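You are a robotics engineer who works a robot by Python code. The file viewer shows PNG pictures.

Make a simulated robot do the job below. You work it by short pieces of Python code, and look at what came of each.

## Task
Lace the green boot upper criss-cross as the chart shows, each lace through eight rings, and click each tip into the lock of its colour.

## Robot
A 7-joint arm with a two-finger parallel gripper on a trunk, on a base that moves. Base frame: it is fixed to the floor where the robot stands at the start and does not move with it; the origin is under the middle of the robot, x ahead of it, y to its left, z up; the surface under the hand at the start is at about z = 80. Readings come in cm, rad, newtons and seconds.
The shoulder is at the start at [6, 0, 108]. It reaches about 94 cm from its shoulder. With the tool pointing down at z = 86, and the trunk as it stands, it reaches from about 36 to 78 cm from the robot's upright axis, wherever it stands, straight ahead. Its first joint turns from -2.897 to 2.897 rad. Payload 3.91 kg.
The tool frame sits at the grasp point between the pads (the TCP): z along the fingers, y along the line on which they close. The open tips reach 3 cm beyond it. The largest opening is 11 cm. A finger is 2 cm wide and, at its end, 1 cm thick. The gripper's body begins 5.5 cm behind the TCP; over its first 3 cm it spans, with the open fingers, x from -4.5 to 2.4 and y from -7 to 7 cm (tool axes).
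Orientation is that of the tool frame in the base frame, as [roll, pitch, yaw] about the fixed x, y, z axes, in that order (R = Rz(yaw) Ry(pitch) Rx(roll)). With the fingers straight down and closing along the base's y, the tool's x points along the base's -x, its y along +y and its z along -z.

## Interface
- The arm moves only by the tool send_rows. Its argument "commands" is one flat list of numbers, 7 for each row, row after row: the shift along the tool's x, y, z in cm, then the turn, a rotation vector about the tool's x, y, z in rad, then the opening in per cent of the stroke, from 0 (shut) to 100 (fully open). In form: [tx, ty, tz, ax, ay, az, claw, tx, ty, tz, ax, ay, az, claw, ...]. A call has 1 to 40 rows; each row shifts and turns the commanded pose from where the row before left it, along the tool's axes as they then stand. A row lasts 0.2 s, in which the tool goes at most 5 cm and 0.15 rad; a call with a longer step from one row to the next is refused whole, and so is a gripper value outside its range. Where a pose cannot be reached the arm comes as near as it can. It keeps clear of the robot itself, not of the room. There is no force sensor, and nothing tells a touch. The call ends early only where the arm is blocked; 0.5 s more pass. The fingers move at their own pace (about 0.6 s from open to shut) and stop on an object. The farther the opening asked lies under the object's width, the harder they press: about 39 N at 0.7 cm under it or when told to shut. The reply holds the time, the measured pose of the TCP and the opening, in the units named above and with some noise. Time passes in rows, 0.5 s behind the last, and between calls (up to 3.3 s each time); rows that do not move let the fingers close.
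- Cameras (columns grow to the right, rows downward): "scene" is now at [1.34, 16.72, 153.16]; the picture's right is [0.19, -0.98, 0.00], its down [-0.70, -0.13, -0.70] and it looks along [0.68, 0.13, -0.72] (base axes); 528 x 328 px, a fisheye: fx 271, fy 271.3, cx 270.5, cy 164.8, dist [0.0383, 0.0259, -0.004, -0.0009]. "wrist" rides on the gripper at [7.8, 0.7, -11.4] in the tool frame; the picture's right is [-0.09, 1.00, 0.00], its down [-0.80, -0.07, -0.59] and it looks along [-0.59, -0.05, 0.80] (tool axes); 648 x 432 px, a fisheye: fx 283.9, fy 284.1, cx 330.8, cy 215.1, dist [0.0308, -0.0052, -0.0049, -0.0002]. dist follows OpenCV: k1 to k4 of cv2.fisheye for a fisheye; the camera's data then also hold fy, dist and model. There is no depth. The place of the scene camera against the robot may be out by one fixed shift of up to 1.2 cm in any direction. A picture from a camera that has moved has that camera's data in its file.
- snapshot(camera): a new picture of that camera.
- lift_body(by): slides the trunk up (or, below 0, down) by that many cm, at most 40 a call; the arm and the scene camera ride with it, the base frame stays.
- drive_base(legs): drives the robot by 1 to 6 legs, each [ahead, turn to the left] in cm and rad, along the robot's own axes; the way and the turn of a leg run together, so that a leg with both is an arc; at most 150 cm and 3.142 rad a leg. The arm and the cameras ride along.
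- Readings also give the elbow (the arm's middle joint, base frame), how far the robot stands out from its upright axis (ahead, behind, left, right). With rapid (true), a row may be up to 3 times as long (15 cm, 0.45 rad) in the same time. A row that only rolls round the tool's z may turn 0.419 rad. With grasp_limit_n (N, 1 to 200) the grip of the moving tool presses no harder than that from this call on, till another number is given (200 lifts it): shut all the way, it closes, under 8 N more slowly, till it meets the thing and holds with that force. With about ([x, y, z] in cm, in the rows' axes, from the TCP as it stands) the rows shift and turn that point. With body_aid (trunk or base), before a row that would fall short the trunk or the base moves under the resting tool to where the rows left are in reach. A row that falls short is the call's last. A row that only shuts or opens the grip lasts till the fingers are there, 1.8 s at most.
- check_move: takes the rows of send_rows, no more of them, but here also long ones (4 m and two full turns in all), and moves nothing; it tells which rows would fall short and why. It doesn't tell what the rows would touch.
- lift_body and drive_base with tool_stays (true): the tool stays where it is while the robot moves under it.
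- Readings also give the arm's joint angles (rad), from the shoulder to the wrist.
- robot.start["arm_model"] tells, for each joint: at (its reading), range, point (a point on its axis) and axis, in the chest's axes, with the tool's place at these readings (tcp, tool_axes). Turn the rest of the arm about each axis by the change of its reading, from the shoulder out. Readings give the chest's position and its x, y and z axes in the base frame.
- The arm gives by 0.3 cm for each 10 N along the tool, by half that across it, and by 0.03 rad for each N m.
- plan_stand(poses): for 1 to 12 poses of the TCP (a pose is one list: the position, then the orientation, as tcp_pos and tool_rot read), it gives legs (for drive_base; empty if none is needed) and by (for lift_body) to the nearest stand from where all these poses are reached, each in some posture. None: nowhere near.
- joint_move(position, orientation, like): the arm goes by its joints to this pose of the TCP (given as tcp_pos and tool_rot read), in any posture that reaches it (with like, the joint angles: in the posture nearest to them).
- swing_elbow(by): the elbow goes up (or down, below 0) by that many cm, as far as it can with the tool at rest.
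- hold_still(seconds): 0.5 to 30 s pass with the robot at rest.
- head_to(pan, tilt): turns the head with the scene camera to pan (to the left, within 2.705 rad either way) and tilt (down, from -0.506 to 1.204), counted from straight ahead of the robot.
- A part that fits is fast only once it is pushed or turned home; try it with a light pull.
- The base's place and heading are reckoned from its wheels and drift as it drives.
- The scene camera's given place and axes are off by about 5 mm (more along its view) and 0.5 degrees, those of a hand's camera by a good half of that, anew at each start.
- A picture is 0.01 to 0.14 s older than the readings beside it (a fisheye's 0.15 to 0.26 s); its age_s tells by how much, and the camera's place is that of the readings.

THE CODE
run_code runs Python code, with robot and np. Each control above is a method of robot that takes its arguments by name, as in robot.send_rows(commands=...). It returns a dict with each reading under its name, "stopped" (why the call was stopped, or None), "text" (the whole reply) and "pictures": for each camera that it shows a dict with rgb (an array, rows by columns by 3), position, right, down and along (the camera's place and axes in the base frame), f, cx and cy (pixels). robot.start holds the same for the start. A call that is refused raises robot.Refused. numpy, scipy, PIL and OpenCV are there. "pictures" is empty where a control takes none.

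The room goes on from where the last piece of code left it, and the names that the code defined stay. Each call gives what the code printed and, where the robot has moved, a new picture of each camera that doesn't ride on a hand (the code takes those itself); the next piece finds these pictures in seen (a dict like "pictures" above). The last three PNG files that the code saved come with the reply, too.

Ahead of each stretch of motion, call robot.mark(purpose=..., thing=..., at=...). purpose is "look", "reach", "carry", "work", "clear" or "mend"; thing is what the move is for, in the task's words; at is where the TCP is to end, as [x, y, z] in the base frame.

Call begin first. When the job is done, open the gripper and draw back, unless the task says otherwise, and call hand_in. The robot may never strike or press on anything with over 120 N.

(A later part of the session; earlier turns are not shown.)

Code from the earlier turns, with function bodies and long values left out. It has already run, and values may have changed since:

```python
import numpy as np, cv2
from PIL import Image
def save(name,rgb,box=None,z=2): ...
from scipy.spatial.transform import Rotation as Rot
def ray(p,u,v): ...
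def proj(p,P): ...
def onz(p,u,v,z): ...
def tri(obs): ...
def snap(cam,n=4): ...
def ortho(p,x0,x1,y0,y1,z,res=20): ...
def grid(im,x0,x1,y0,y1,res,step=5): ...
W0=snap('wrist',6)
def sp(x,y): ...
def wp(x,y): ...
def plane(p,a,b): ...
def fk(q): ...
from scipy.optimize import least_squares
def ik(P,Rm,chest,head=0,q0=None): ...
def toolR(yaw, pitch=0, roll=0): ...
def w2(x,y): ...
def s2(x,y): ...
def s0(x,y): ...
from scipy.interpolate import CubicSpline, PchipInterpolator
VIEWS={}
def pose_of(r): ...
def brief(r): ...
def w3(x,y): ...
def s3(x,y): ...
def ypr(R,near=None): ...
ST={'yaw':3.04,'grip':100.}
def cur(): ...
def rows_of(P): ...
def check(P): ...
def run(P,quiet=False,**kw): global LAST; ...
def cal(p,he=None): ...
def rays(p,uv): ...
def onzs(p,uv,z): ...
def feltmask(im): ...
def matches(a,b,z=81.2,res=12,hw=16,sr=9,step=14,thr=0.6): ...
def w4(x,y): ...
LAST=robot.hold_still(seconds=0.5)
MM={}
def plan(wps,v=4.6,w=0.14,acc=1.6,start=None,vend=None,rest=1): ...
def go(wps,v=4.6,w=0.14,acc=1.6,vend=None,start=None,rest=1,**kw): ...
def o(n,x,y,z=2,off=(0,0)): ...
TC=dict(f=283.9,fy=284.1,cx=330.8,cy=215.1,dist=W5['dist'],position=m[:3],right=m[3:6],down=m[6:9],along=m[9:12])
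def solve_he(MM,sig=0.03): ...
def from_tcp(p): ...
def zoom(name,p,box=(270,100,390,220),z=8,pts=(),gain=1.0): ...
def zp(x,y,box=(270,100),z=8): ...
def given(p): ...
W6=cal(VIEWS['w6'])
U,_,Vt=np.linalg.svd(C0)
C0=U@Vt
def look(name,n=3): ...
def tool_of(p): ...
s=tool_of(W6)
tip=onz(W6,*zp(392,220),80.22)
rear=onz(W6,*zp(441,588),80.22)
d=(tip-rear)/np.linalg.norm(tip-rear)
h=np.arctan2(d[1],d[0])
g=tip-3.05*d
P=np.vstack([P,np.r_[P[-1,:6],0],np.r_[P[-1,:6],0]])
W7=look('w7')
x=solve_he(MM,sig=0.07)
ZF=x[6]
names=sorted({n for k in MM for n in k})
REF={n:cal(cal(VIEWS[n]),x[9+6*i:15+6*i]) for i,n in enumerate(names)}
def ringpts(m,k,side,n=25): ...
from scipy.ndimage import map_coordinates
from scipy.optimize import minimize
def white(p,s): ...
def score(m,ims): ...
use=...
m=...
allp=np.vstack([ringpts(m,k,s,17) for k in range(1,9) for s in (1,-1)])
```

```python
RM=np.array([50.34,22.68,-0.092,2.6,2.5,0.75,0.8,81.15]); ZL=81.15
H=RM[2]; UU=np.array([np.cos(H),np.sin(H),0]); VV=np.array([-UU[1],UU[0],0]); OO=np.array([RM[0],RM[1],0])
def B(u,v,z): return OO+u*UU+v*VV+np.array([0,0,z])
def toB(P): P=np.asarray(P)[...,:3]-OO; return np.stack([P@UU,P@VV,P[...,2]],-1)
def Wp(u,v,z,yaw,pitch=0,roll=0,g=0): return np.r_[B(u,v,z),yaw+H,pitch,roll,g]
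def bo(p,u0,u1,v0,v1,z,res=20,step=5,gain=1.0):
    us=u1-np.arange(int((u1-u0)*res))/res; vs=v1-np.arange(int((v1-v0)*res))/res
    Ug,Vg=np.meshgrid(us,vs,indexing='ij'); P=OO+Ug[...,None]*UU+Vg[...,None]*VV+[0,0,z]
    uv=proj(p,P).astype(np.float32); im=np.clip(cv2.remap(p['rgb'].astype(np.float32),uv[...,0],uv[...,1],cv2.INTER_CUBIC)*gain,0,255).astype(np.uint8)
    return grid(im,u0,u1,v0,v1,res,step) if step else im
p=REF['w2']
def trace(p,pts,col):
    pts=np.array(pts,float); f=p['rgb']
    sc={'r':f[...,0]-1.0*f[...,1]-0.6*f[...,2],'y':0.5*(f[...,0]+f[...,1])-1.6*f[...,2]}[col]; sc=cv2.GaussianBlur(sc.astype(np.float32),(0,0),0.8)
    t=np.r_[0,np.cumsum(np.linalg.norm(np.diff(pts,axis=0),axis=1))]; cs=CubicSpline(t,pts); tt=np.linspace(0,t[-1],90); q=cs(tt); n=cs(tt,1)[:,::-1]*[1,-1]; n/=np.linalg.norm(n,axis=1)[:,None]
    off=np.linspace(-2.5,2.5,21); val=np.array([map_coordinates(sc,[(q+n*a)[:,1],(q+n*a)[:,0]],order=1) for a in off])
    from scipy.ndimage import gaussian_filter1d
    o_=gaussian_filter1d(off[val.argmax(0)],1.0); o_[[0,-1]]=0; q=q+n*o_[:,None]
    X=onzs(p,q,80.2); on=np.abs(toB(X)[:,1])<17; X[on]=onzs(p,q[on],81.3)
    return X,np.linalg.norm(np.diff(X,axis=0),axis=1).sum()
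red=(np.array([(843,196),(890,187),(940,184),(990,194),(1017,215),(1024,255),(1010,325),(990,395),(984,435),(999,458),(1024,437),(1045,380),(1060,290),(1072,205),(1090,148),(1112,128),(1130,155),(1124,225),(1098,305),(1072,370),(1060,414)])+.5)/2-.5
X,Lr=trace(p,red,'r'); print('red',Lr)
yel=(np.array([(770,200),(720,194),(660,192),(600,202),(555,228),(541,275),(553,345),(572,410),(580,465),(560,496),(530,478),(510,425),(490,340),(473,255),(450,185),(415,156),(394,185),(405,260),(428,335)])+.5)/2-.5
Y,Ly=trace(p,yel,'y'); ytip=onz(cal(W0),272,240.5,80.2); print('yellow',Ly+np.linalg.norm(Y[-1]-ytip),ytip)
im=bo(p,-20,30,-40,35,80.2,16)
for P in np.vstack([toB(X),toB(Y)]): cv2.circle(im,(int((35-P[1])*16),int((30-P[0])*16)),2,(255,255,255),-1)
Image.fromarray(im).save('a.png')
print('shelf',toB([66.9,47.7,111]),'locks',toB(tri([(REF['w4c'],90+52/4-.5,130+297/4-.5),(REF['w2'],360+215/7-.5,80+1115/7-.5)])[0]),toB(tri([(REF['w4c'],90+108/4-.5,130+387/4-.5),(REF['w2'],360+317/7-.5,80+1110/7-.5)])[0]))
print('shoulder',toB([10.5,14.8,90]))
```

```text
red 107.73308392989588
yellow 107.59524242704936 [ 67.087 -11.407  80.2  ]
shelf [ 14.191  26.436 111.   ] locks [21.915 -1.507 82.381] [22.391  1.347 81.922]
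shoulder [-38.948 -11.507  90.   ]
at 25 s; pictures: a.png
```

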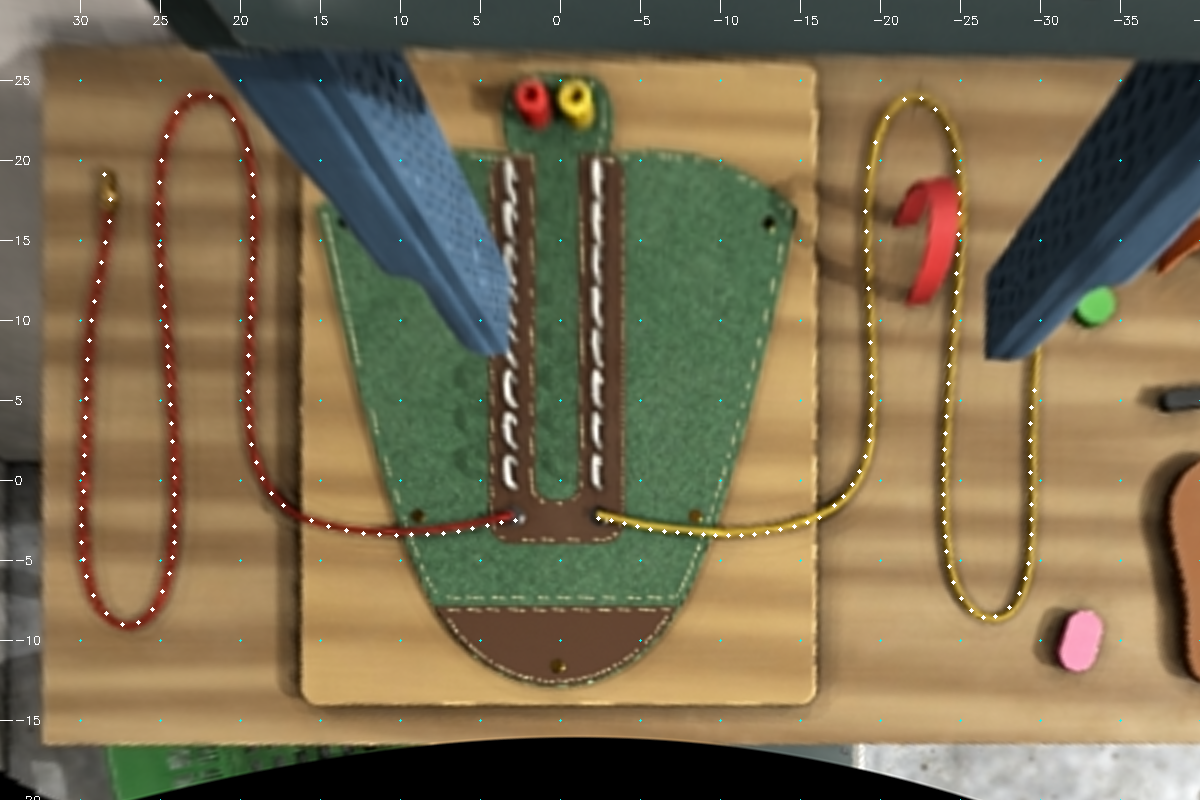

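```python
RES=14; U0,U1,V0_,V1=-9,22,-16,16
def hp(I):
    g=np.log(I.astype(np.float32).sum(2)+10); h=cv2.GaussianBlur(g,(0,0),1.1)-cv2.GaussianBlur(g,(0,0),3.5); return np.clip(h,-0.06,0.06)
_us=U1-np.arange((U1-U0)*RES)/RES; _vs=V1-np.arange((V1-V0_)*RES)/RES
_PG=OO+_us[:,None,None]*UU+_vs[None,:,None]*VV+[0,0,ZF]
def layer(p):
    I=bo(p,U0,U1,V0_,V1,ZF,RES,0); uv=proj(p,_PG)
    f=cv2.GaussianBlur(I.astype(np.float32),(0,0),1.0); r,g,b=f[...,0],f[...,1],f[...,2]
    m=(g>r*1.15)&(g>b*1.18)&(g>25)&(uv[...,0]>15)&(uv[...,0]<635)&(uv[...,1]>4)&(uv[...,1]<425)
    D=_PG-p['position']; d=np.linalg.norm(D,axis=-1)
    m&=(D@p['along'])/d>np.cos(1.05)
    m=cv2.erode(m.astype(np.uint8),np.ones((7,7),np.uint8))>0
    return hp(I),m,(np.abs(D[...,2])/d**2*15)**3
MS=np.zeros(_PG.shape[:2]); MW=MS.copy()
def addmap(p):
    global MS,MW
    h,m,w=layer(p); MS=MS+h*m*w; MW=MW+m*w
for n in REF: addmap(REF[n])
def register(p,hw=13,sr=8,step=12,verbose=True):
    MAP=(MS/np.maximum(MW,1e-9)).astype(np.float32); q=p
    for it in range(2):
        h,m,w=layer(q); X=[];uv=[]
        for i in range(hw+sr,h.shape[0]-hw-sr,step):
            for j in range(hw+sr,h.shape[1]-hw-sr,step):
                if m[i-hw:i+hw+1,j-hw:j+hw+1].mean()<0.97 or (MW[i-hw:i+hw+1,j-hw:j+hw+1]>0).mean()<0.97: continue
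                c=cv2.matchTemplate(MAP[i-hw-sr:i+hw+sr+1,j-hw-sr:j+hw+sr+1],h[i-hw:i+hw+1,j-hw:j+hw+1],cv2.TM_CCOEFF_NORMED)
                k,l=np.unravel_index(c.argmax(),c.shape)
                if c[k,l]<0.5 or k in(0,2*sr) or l in(0,2*sr): continue
                dk=0.5*(c[k-1,l]-c[k+1,l])/(c[k-1,l]-2*c[k,l]+c[k+1,l]); dl=0.5*(c[k,l-1]-c[k,l+1])/(c[k,l-1]-2*c[k,l]+c[k,l+1])
                uv.append(proj(q,_PG[i,j])); X.append(B(U1-(i+k-sr+dk)/RES,V1-(j+l-sr+dl)/RES,ZF))
        if len(X)<12:
            print('register: only',len(X),'matches'); return p
        X=np.array(X); uv=np.array(uv); sg=0.4*max(1,np.sqrt(len(X)/25))
        s=least_squares(lambda x:np.r_[((proj(cal(p,x),X)-uv)/sg).ravel(),x[:3]/0.12,x[3:]/0.002],np.zeros(6),loss='soft_l1',x_scale='jac')
        q=cal(p,s.x)
    if verbose: print('  reg n',len(X),'shift',(q['position']-p['position']).round(2),'rot',(s.x[3:]*1000).round(1),'px',np.median(np.linalg.norm(proj(q,X)-uv,axis=1)).round(2))
    return q
def sB(s): return np.r_[toB(s[:3]),s[3]-H,s[4:]].round(3)
def in_tool(uv,z=2.78): return onz(cal(TC),*uv,z)
print('held tip',in_tool(zp(425,290)),'rear',in_tool(zp(462,668)))
print(sB(cur()))
hp_=np.pi/2
robot.mark(purpose='carry',thing='red lace tip to the first right ring',at=list(B(-0.9,0.9,86.3)))
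s=sB(cur())
P=plan([Wp(s[0]-2,s[1]-0.2,84.3,-0.08,0.03),Wp(7,25,88,-0.5,0.05),Wp(-3,13,90,-1.1),Wp(-2.5,4.5,87.5,-hp_+0.33),Wp(-0.9,0.95,86.3,-hp_+0.25)],v=4,rest=2)
check(P); run(P)
W=register(look('r1a')); print(sB(tool_of(W)),sB(cur()))
zoom('c.png',W,(240,90,420,250),6,np.vstack([ringpts(RM,k,s,17) for k in (1,2,3) for s in (1,-1)])); save('b.png',W['rgb'],None,1.5)
```

```text
held tip [2.92  0.073 2.78 ] rear [-0.025  0.053  2.78 ]
[16.656 28.35  82.98  -0.026 -0.001 -0.009  0.   ]
every row is in reach
t 28.8 tcp [49.49, 23.56, 86.08] rot [-3.139, 0.006, -1.408] w 0.46 q [-0.157, 0.194, 0.18, 2.093, -0.038, 0.857, -1.477] chest z 90.0 stop None
   rows 16 err [-0.04 -0.15 -0.22] [ 5 -6  3]
  reg n 186 shift [-0.02 -0.1  -0.07] rot [-2.  -0.2 -0.6] px 0.2
[-0.958  0.738 86.02  -1.316 -0.007  0.002  0.   ] [-0.927  0.798 86.08  -1.316 -0.006  0.003  0.   ]
at 29 s; pictures: scene, c.png, b.png
```

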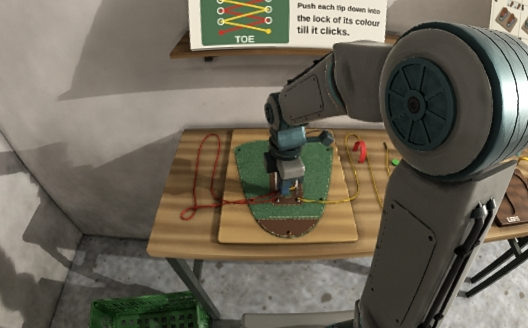

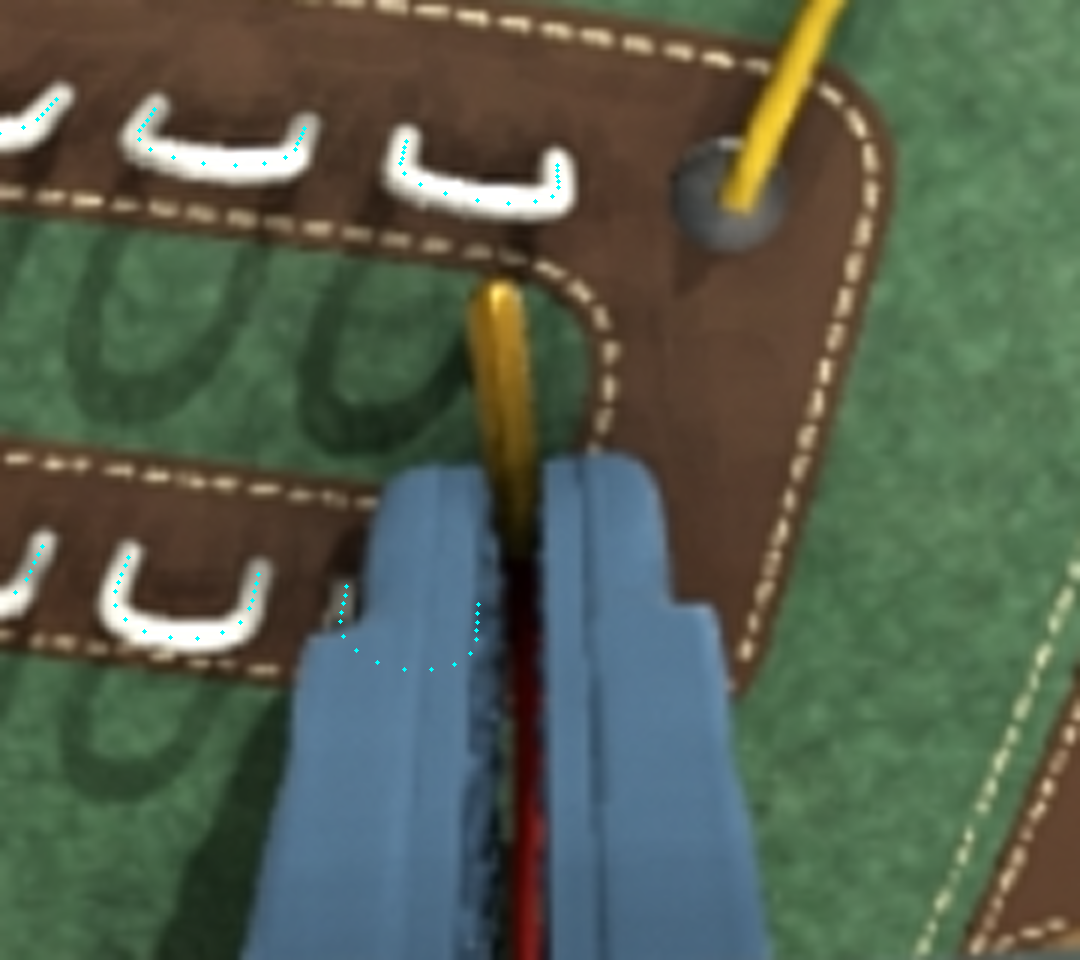

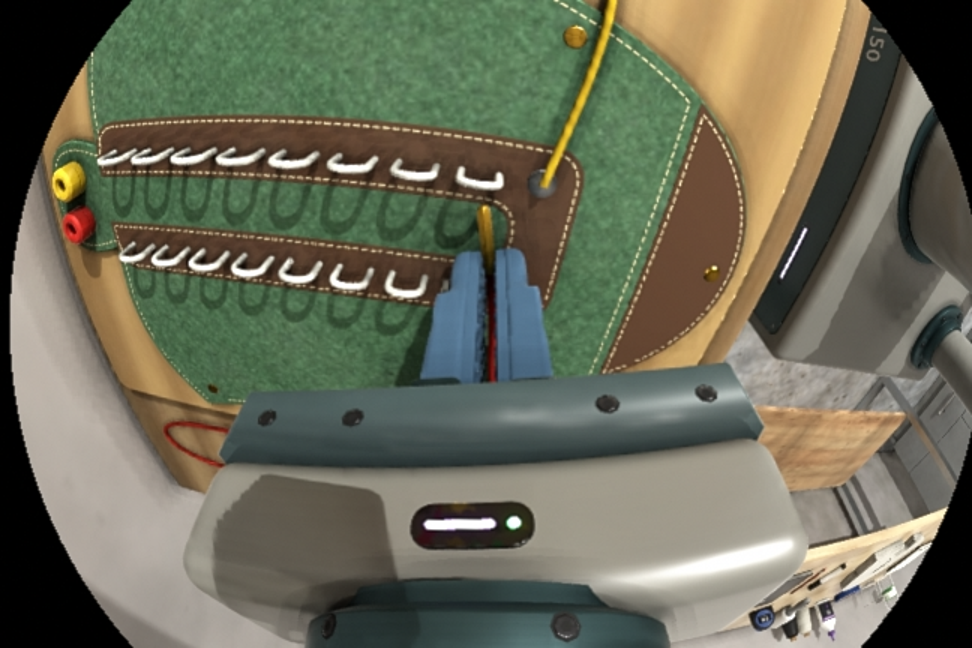

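```python
S=snap('scene',6); save('a.png',np.clip(S['rgb'],0,255),(160,120,360,260),6)
SOFF=np.zeros(3)
Image.fromarray(bo(S,-18,27,-35,35,80.8,16)).save('b.png')
```

```text
at 29 s; pictures: a.png, b.png
```

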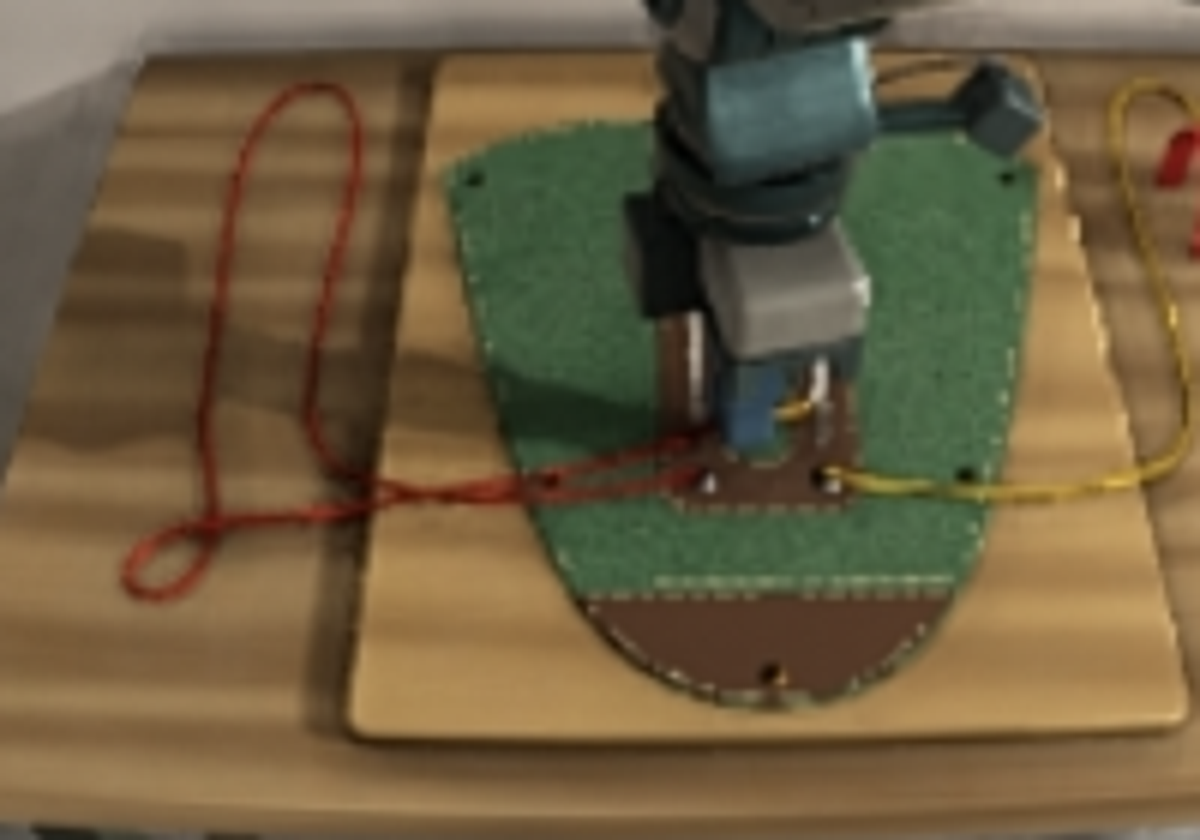

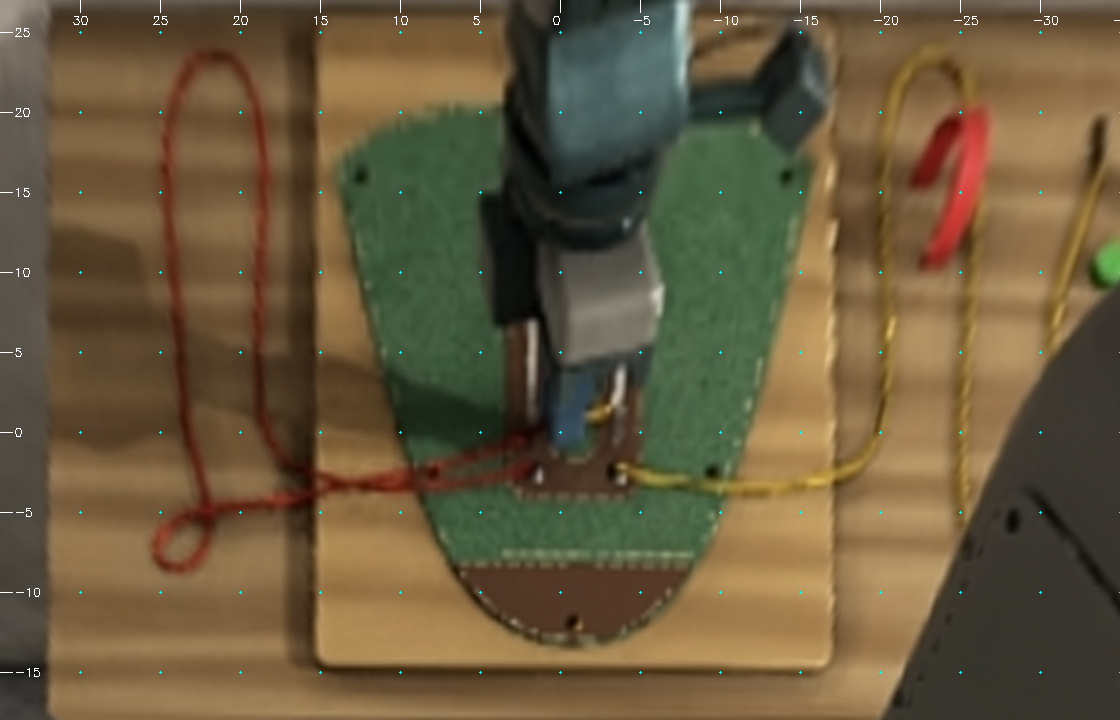

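```python
def RP(k,side,s,z,dy,g=0,du=0,pitch=0,roll=0):
    # TCP s cm past the ring's centre (outwards) along a heading turned dy towards the heel
    yaw=side*(hp_-dy)
    return Wp(2.5*(k-1)+du+s*np.cos(yaw),side*2.6+s*np.sin(yaw),z,yaw,pitch,roll,g)
def rings(ks,n=17): return np.vstack([ringpts(RM,k,s,n) for k in ks if 1<=k<=8 for s in (1,-1)])
def see(name,k=None,box=(250,95,400,235),z=6,out='c.png',pts=None,gain=1.0):
    global W,SS
    W=register(look(name)); REG[name]=W; SS=tool_of(W); print('  tool',sB(SS),'w',LAST['width'])
    zoom(out,W,box,z,pts if pts is not None else (rings([k],9) if k else ()),gain); return W
REG={'r1a':W}; addmap(W); SS=tool_of(W)
robot.mark(purpose='work',thing='red lace tip through the first right ring',at=list(RP(1,-1,-1.33,84.3,0.15)[:3]))
go([RP(1,-1,-3.5,84.9,0.25),RP(1,-1,-3.15,84.55,0.23),RP(1,-1,-2.3,84.52,0.19),RP(1,-1,-1.33,84.3,0.15)],v=0.8,start=SS,rest=1)
see('r1b',1); print(sB(RP(1,-1,-1.33,84.3,0.15)))
```

```text
t 30.2 tcp [49.92, 21.58, 84.37] rot [3.14, -0.004, -1.514] w 0.46 q [-0.141, 0.225, 0.147, 2.105, -0.049, 0.817, -1.41] chest z 90.0 stop None
   rows 6 err [-0.1   0.16  0.07] [-1  4 -2]
  reg n 162 shift [-0.    0.21  0.12] rot [-0.5  2.1 -3.5] px 0.08
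  tool [-0.208 -0.931 84.48  -1.419  0.003 -0.002  0.   ] w 0.46
[-0.199 -1.285 84.3   -1.421  0.     0.     0.   ]
at 30 s; pictures: scene, c.png
```

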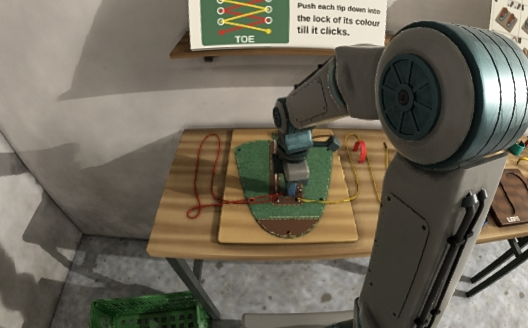

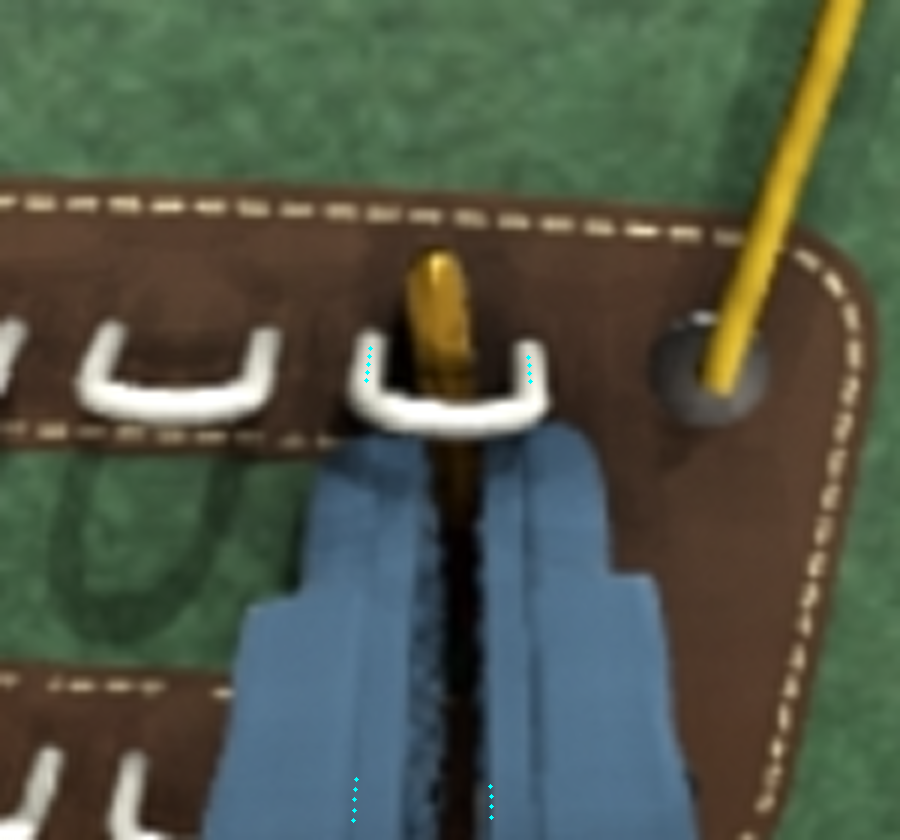

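```python
CMD={'p':SS[:3].copy(),'R':toolR(*SS[3:6])}; TRK=[]
_run=run
def run(P,quiet=False,**kw):
    for r in rows_of(P):
        CMD['p']=CMD['p']+CMD['R']@r[:3]; CMD['R']=CMD['R']@Rot.from_rotvec(r[3:6]).as_matrix()
    return _run(P,quiet,**kw)
def see(name,k=None,box=(250,95,400,235),z=6,out='c.png',pts=None,gain=1.0):
    global W,SS
    W=register(look(name)); REG[name]=W; SS=tool_of(W)
    e=np.r_[toB(SS[:3])-toB(CMD['p']),SS[3:6]-ypr(CMD['R'],SS[3])]; TRK.append((name,e))
    print('  tool',sB(SS),'w',LAST['width'],'vs cmd',e[:3].round(2),(e[3:]*1000).round(0))
    zoom(out,W,box,z,pts if pts is not None else (rings([k]) if k else ()),gain); return W
def chain(*segs):
    out=[segs[0]]
    for s in segs[1:]: out.append(s[1:])
    return np.vstack(out)
def grip(s,g,n=1): return np.vstack([s]+[np.r_[s[:6],g]]*n)
robot.mark(purpose='work',thing='red lace tip: change grip to the outer side of the ring',at=list(RP(1,-1,1.45,84.2,0.15)[:3]))
A=plan([RP(1,-1,-1.35,84.3,0.15)],v=0.5,start=SS,rest=1)
Bq=grip(A[-1],11,2)
C=plan([RP(1,-1,-1.55,85.4,0.15,11),RP(1,-1,-1.35,86.25,0.15,11),RP(1,-1,0,86.55,0.15,12),RP(1,-1,1.55,86.2,0.15,13)],v=1.3,start=Bq[-1],rest=2)
run(chain(A,Bq,C)); see('r1c',1,box=(260,130,400,256))
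```

```text
t 32.5 tcp [50.05, 18.29, 86.13] rot [-3.134, 0.0, -1.522] w 1.4 q [-0.079, 0.187, 0.124, 2.098, -0.031, 0.852, -1.499] chest z 90.0 stop None
   rows 11 err [-0.14 -0.25 -0.07] [-9  0  8]
  reg n 169 shift [0.1  0.09 0.09] rot [-0.7 -0.2 -0.6] px 0.05
  tool [ 0.203 -4.239 86.102 -1.431 -0.     0.008 13.   ] w 1.4 vs cmd [-0.03 -0.11 -0.1 ] [-11.  -0.   8.]
at 33 s; pictures: scene, c.png
```

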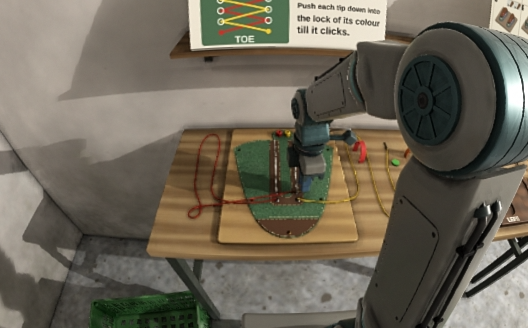

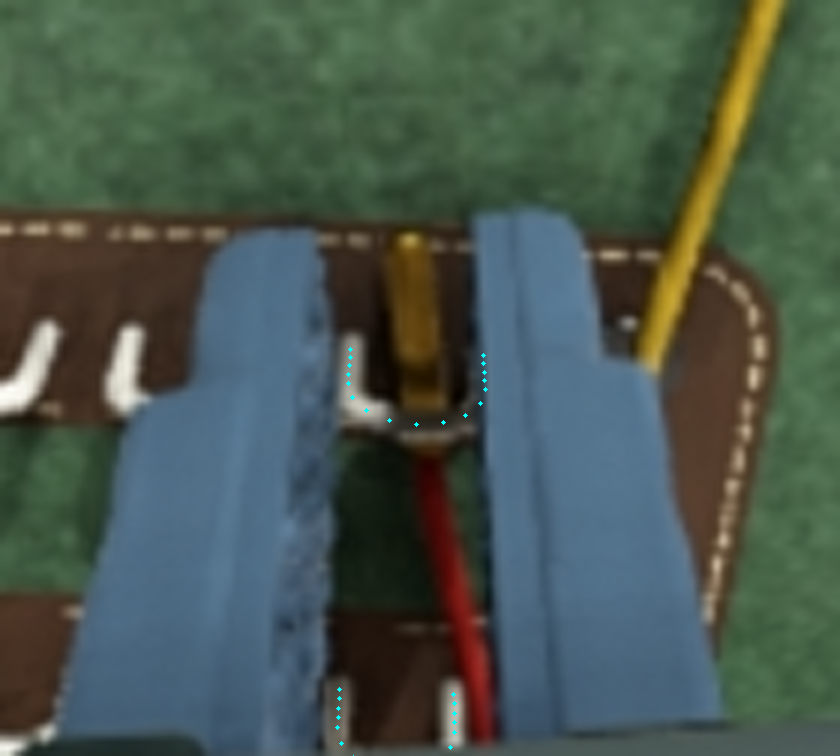

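```python
ZA=ZL+0.23
def bp(x,y,box,z=6,h=None): return toB(onz(W,*zp(x,y,box,z),ZA if h is None else h))
tip=bp(410,233,(260,130)); rear=bp(428,452,(260,130)); print(tip,rear,np.linalg.norm(tip-rear))
def draw_out(k,side,tip,dy=0.15,s0=1.5,pull=3.3,zg=84.15,op=12):
    yaw=side*(hp_-dy); d=np.array([np.cos(yaw),np.sin(yaw)]); c=np.array([2.5*(k-1),side*2.6])
    st=(tip[1]-c[1])/d[1]; du=tip[0]-(c[0]+st*d[0]); du=du*0.7
    back=3.0-(st-s0); print('sticks out',round(st,2),'du',round(du,2),'back',round(back,2))
    A=plan([RP(k,side,s0,zg,dy,op,du)],v=1.1,start=SS,rest=1)
    G=grip(A[-1],0,1)
    C=plan([RP(k,side,s0+pull/2,zg+0.2,dy,0,du*0.5),RP(k,side,s0+pull,zg+0.03,dy,0)],v=1.5,start=G[-1],rest=1)
    O=grip(C[-1],op,2)
    D=plan([RP(k,side,s0+pull-back/2,zg+0.25,dy,op),RP(k,side,s0+pull-back,zg+0.12,dy,op)],v=1.5,start=O[-1],rest=2)
    return chain(A,G,C,O,D)
run(draw_out(1,-1,tip)); see('r1d',1)
```

```text
[ 0.153 -4.178 81.38 ] [-0.197 -1.336 81.38 ] 2.8638380325792805
sticks out 1.6 du -0.06 back 2.9
t 36.6 tcp [50.22, 18.07, 84.35] rot [-3.14, 0.0, -1.505] w 1.35 q [-0.07, 0.223, 0.127, 2.112, -0.04, 0.81, -1.517] chest z 90.0 stop None
   rows 16 err [ 0.01 -0.13  0.08] [8 0 2]
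  reg n 141 shift [ 0.13  0.01 -0.04] rot [ 0.3 -1.5 -0.3] px 0.06
  tool [ 0.412 -4.593 84.328 -1.414 -0.     0.001 12.   ] w 1.35 vs cmd [ 0.11 -0.22 -0.04] [-4. -1.  9.]
at 37 s; pictures: scene, c.png
```

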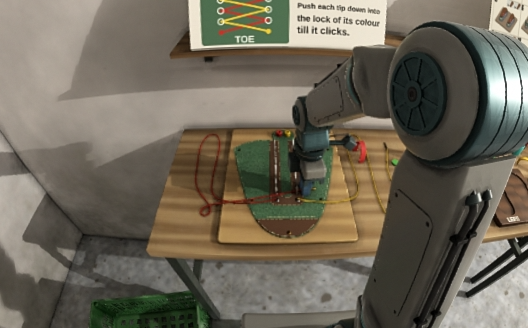

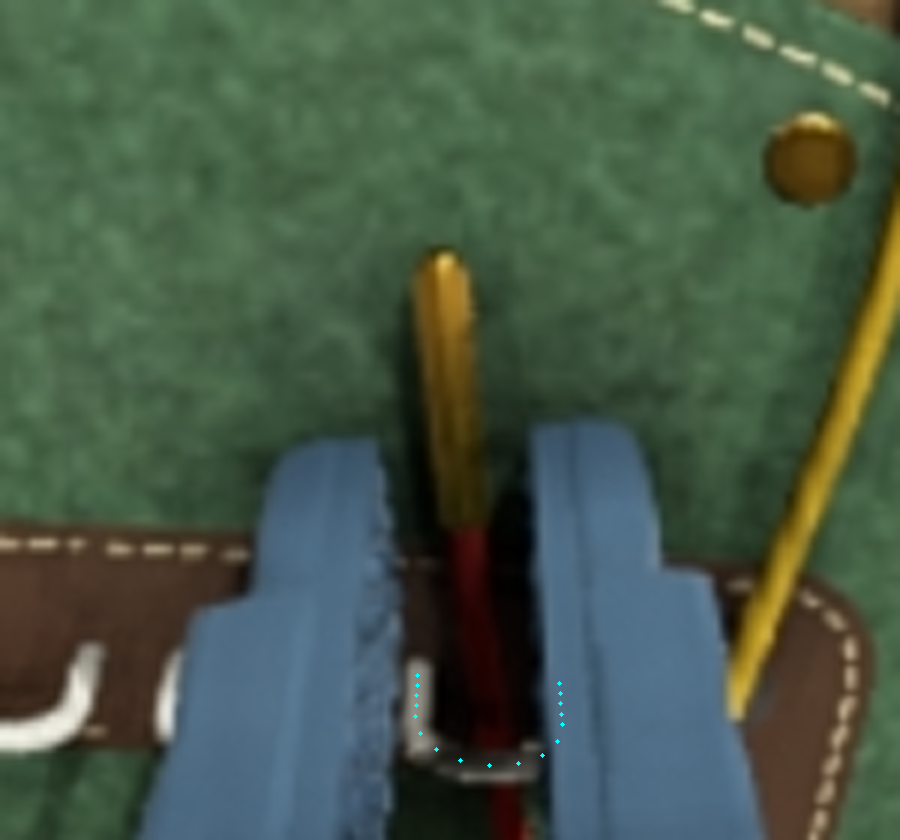

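```python
EX=np.array([-0.95,0,2.78])
def Ep(u,v,h,yaw,lean=0,g=0,az=None):
    E=B(u,v,ZL+h); sh=np.array([10.5,14.8])
    a=np.arctan2(E[1]-sh[1],E[0]-sh[0]) if az is None else az+H
    R=Rot.from_rotvec(-lean*np.array([-np.sin(a),np.cos(a),0])).as_matrix()@toolR(yaw+H)
    return np.r_[E-R@EX,ypr(R,yaw+H),g]
def exitpt(s): return s[:3]+toolR(*s[3:6])@EX
def outlen(s,k,side): return np.linalg.norm(exitpt(s)-B(2.5*(k-1),side*2.6,ZL+1.2))
tip=bp(443,250,(250,95)); print(tip, 'tip ahead of TCP',np.linalg.norm(tip[:2]-sB(SS)[:2]))
def close_rear(tip,rear,zg=84.15,p=3.02,yaw=None):
    d=(tip-rear)[:2]; d/=np.linalg.norm(d); y=np.arctan2(d[1],d[0]) if yaw is None else yaw
    y+=2*np.pi*np.round((SS[3]-H-y)/(2*np.pi)); c=tip[:2]-p*d
    A=plan([Wp(c[0],c[1],zg,y,0,0,SS[6])],v=0.6,start=SS,rest=0); print('grip at',sB(A[-1]))
    return chain(A,grip(A[-1],0,2))
rear=bp(465,530,(250,95)); print(rear)
robot.mark(purpose='work',thing='pull the red lace through the first right ring',at=list(Ep(-12,-26,91,-1.4,0.9)[:3]))
A=close_rear(tip,rear)
C=plan([Ep(0.7,-8,1.8,-1.42),Ep(-1,-16,15,-1.42)],v=3.5,start=A[-1],rest=0)
run(chain(A,C))
LAST=robot.lift_body(by=26); brief(LAST); CMD['p'][2]+=26
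W=look('r1e'); zoom('c.png',W,(250,95,400,235),5)
S=snap('scene',4); save('a.png',np.clip(S['rgb'],0,255),(160,150,360,290),6)
```

```text
[ 0.757 -7.4   81.38 ] tip ahead of TCP 2.827837181740842
[ 0.367 -4.486 81.38 ]
grip at [ 0.356 -4.406 84.15  -1.438  0.     0.    12.   ]
t 39.6 tcp [48.05, 5.99, 99.01] rot [3.133, 0.002, -1.516] w 0.47 q [0.147, 0.021, 0.019, 1.899, -0.003, 1.23, -1.854] chest z 90.0 stop None
   rows 11 err [0.12 0.1  0.08] [-4 -2 -9]
t 43.5 tcp [47.98, 5.97, 124.9] rot [3.133, 0.002, -1.516] w 0.47 q [0.122, 0.019, -0.003, 1.902, -0.003, 1.227, -1.854] chest z 116.05 stop None
at 44 s; pictures: scene, c.png, a.png
```

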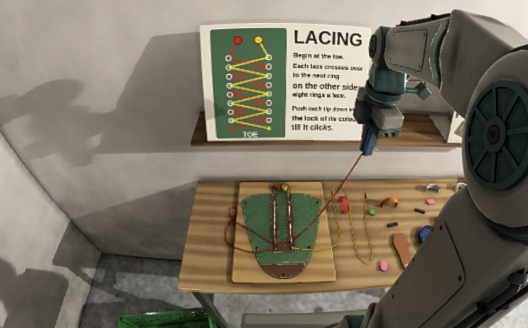

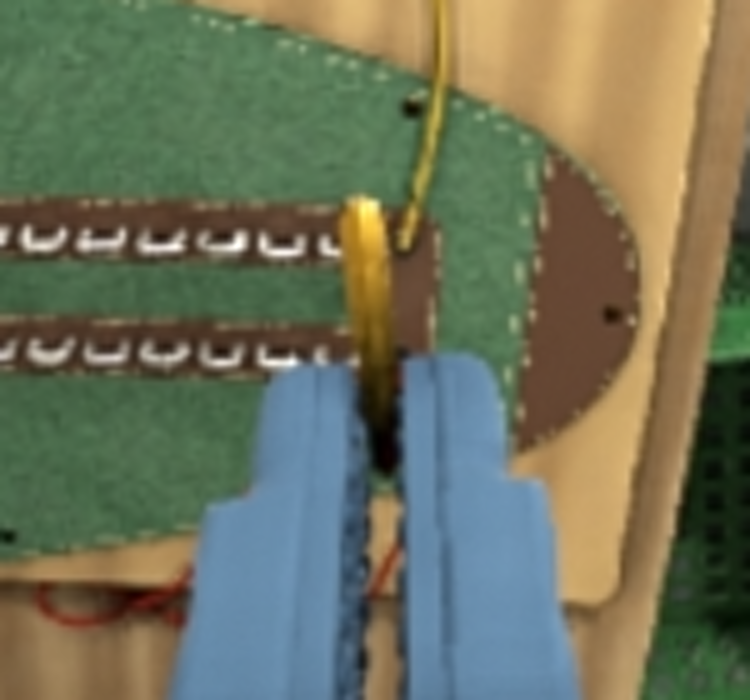

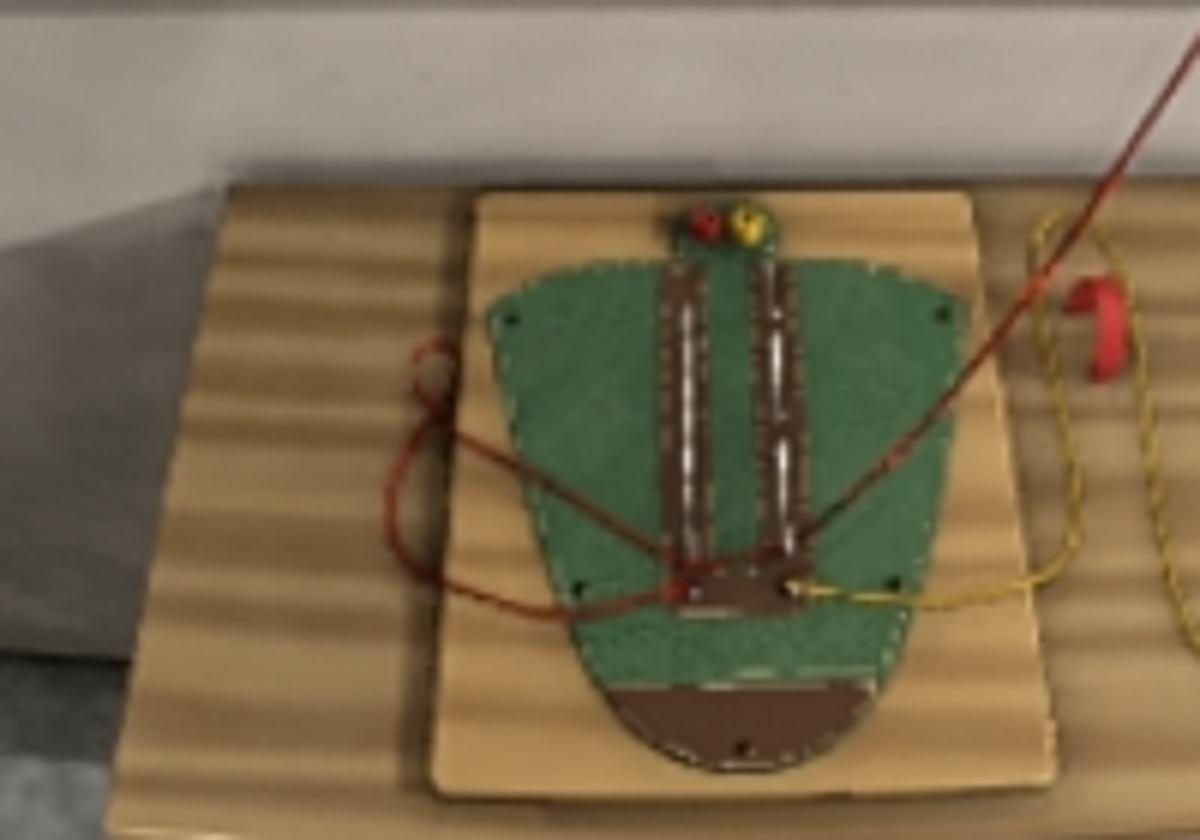

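```python
def Eend(k,side,u,v,L,yaw,lean,az=None):
    h=np.sqrt(L**2-(u-2.5*(k-1))**2-(v-side*2.6)**2)+1.2
    return Ep(u,v,h,yaw,lean,0,az)
E1=Eend(1,-1,-12,-24,94.5,-1.5,0.95)
print(sB(E1),outlen(E1,1,-1))
P1=plan([Ep(-6,-21,65,-1.45,0.35),E1],rest=2); check(P1)
def ret_path(start):
    y0=-1.5; y1=-1.5*np.pi-0.25
    pts=[(-12,-12,84,0.12,0.85),(-11,-9,72,0.25,0.6),(-12,-16,58,0.4,0.3),(-9,-25,44,0.55,0.05),(-1,-26,30,0.7,0),(3,-22,17,0.83,0),(1,-16,6,0.94,0),(0,-8,3.2,1,0)]
    return plan([Ep(u,v,h,y0+(y1-y0)*f,l) for u,v,h,f,l in pts]+[RP(2,1,-3.55,86.3,0.25)-[0,0,0,2*np.pi,0,0,0]],start=start,rest=2)
P2=ret_path(P1[-1]); print(len(P1),len(P2)); check(chain(P1,P2))
print(np.array([sB(p) for p in P2])[::3])
```

```text
[-14.159 -23.916 175.6    -1.694   0.404   0.886   0.   ] 94.50000000000001
every row is in reach
18 36
every row is in reach
[[-14.159 -23.916 175.6    -1.694   0.404   0.886   0.   ]
 [-14.346 -19.84  173.389  -1.706   0.17    0.88    0.   ]
 [-14.329 -13.05  167.137  -1.802  -0.231   0.827   0.   ]
 [-13.295 -10.098 158.395  -2.123  -0.431   0.526   0.   ]
 [-13.484 -11.922 148.611  -2.555  -0.391   0.25    0.   ]
 [-13.437 -17.561 139.3    -2.96   -0.235   0.098   0.   ]
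 [-10.575 -24.273 129.518  -3.341  -0.063   0.012   0.   ]
 [ -4.41  -25.403 118.592  -3.754  -0.007   0.001   0.   ]
 [  1.496 -23.552 106.893  -4.169   0.      0.      0.   ]
 [  1.897 -18.481  94.59   -4.576   0.      0.      0.   ]
 [  0.342  -8.216  87.368  -4.955   0.      0.      0.   ]
 [  1.622  -0.84   86.3    -4.962   0.      0.      0.   ]]
at 44 s; pictures: scene
```

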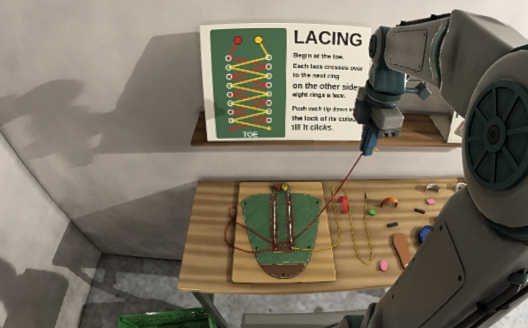

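```python
def scene(name='a.png',u0=-18,u1=27,v0=-32,v1=32,res=18,n=6,z=81.2):
    global S
    S=snap('scene',n); S['position']=S['position']+SOFF; im=bo(S,u0,u1,v0,v1,z,res,5,1.25); Image.fromarray(im).save(name)
SOFF=B(0.3,0.9,0)-OO
E1a=Eend(1,-1,-10.5,-23,86,-1.5,0.8)
go([Ep(-6,-20.5,64,-1.45,0.35),E1a],rest=1); scene()
```

```text
t 46.6 tcp [35.79, 0.94, 167.52] rot [-2.394, -0.322, -1.721] w 0.47 q [0.161, -0.291, -0.112, 1.044, -0.101, 1.587, -1.974] chest z 116.05 stop None
   rows 14 err [-0.08  0.18  0.05] [-3  1  1]
at 49 s; pictures: scene, a.png
```

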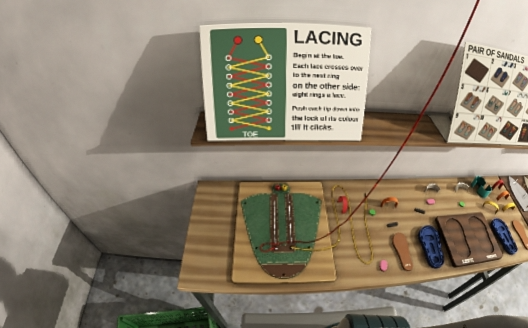

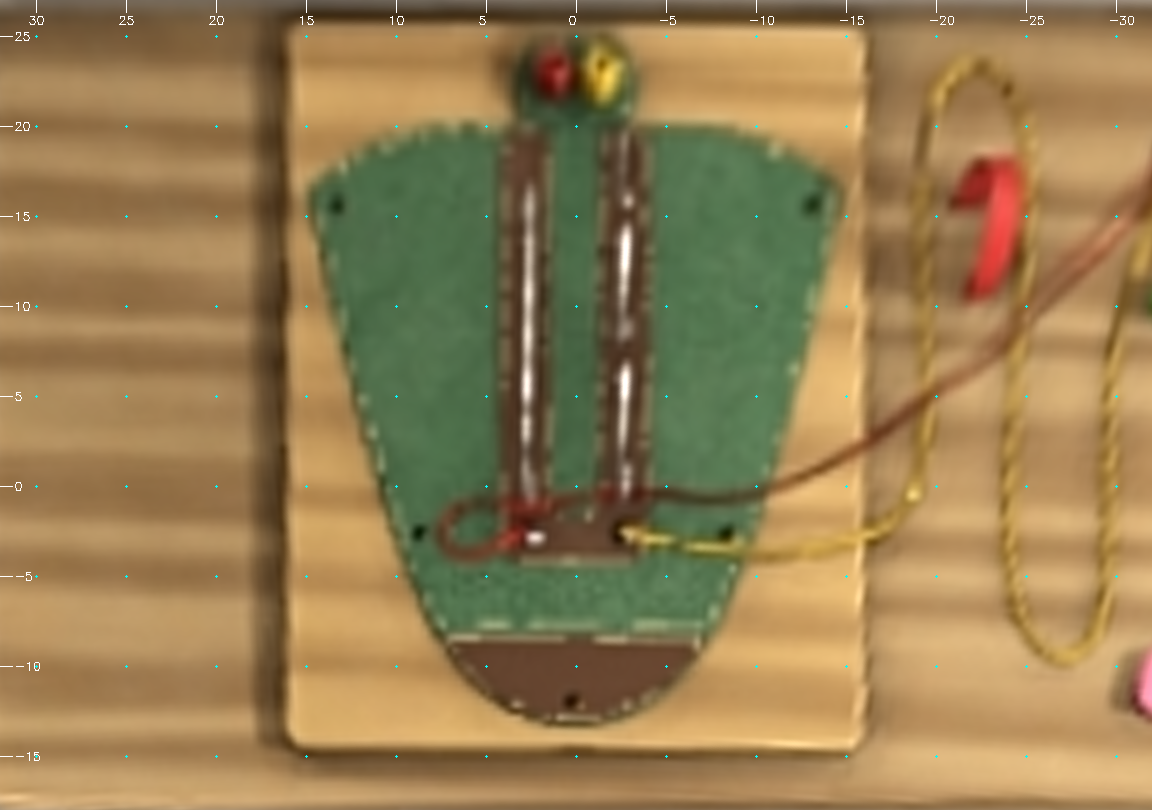

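```python
E1=Eend(1,-1,-12,-24,97.3,-1.5,1.0)
P=plan([E1],v=3,rest=2); check(P); run(P); scene(u0=-12,u1=14,v0=-20,v1=14,res=30)
```

```text
would fall short: row 6 (row 6: the arm is stretched; short by 0.8 cm and 0.017 rad; no clear posture reaches the last pose from here; it does with the tool turned by [-0.105, -0.471, 0.209] rad about the base axes; with body_aid the robot looks for a place from which the rows are in reach)
t 51.3 tcp [34.1, 0.19, 177.44] rot [-2.215, -0.417, -1.796] w 0.47 q [0.25, 0.059, -0.405, 0.187, 0.222, 1.913, -2.112] chest z 116.05 stop None
   rows 8 err [ 0.14 -0.02 -0.95] [ 11  -2 -11]
at 53 s; pictures: scene, a.png
```

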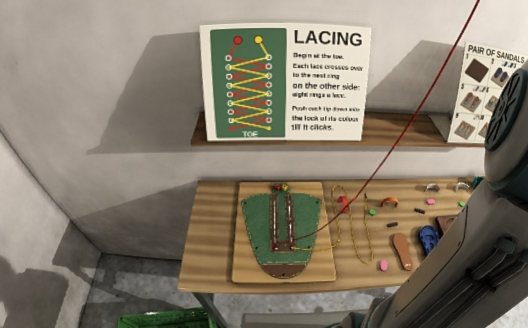

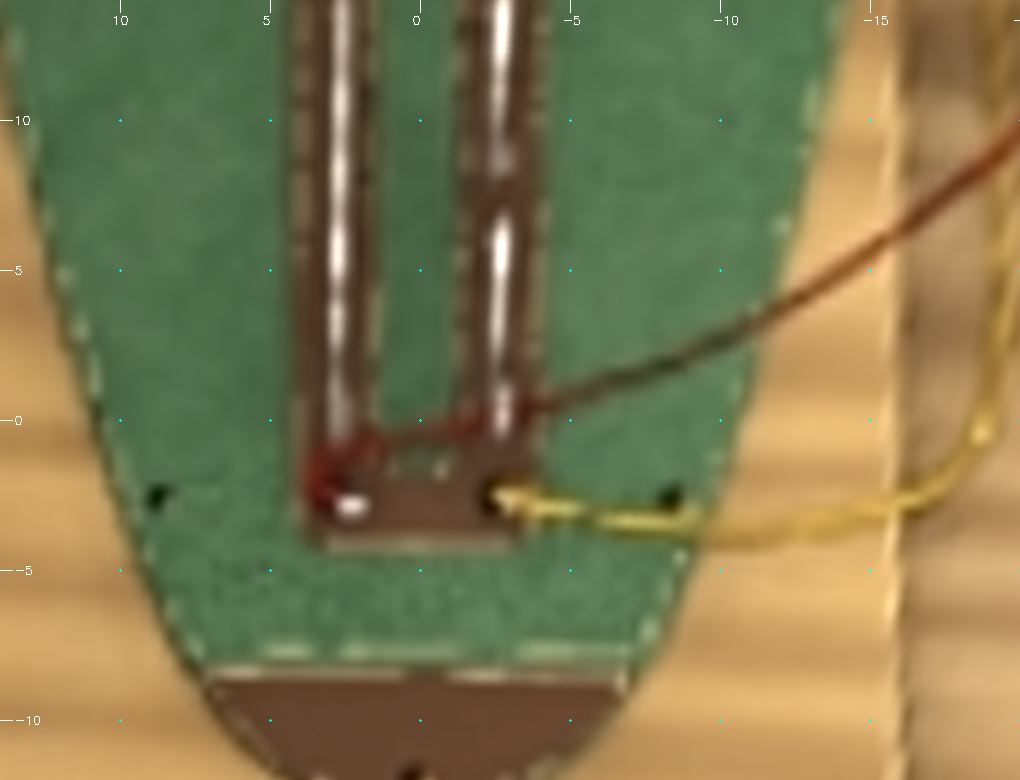

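```python
def safe(P,**kw):
    r=check(P)
    if 'every row is in reach' in r['text']: return run(P,**kw)
    print('NOT RUN'); return False
def resync(s): CMD['p']=s[:3].copy(); CMD['R']=toolR(*s[3:6])
robot.mark(purpose='carry',thing='red lace tip to the second left ring',at=list(RP(2,1,-3.55,86.3,0.25)[:3]))
resync(cur()); P2=ret_path(cur())
if safe(P2):
    ST['yaw']+=2*np.pi
    see('r2a',2); scene()
```

```text
every row is in reach
t 60.5 tcp [52.06, 21.86, 86.36] rot [3.138, 0.001, 1.228] w 0.47 q [-0.37, 0.801, -0.117, 2.098, 0.325, 0.255, 1.785] chest z 116.03 stop None
   rows 35 err [0.18 0.17 0.06] [-1 -1 -4]
  reg n 155 shift [ 0.14  0.2  -0.07] rot [-2.2 -1.5 -0.7] px 0.22
  tool [ 1.771 -0.534 86.31   1.32  -0.002 -0.006  0.   ] w 0.47 vs cmd [0.15 0.31 0.01] [-1. -2. -6.]
at 60 s; pictures: scene, c.png, a.png
```

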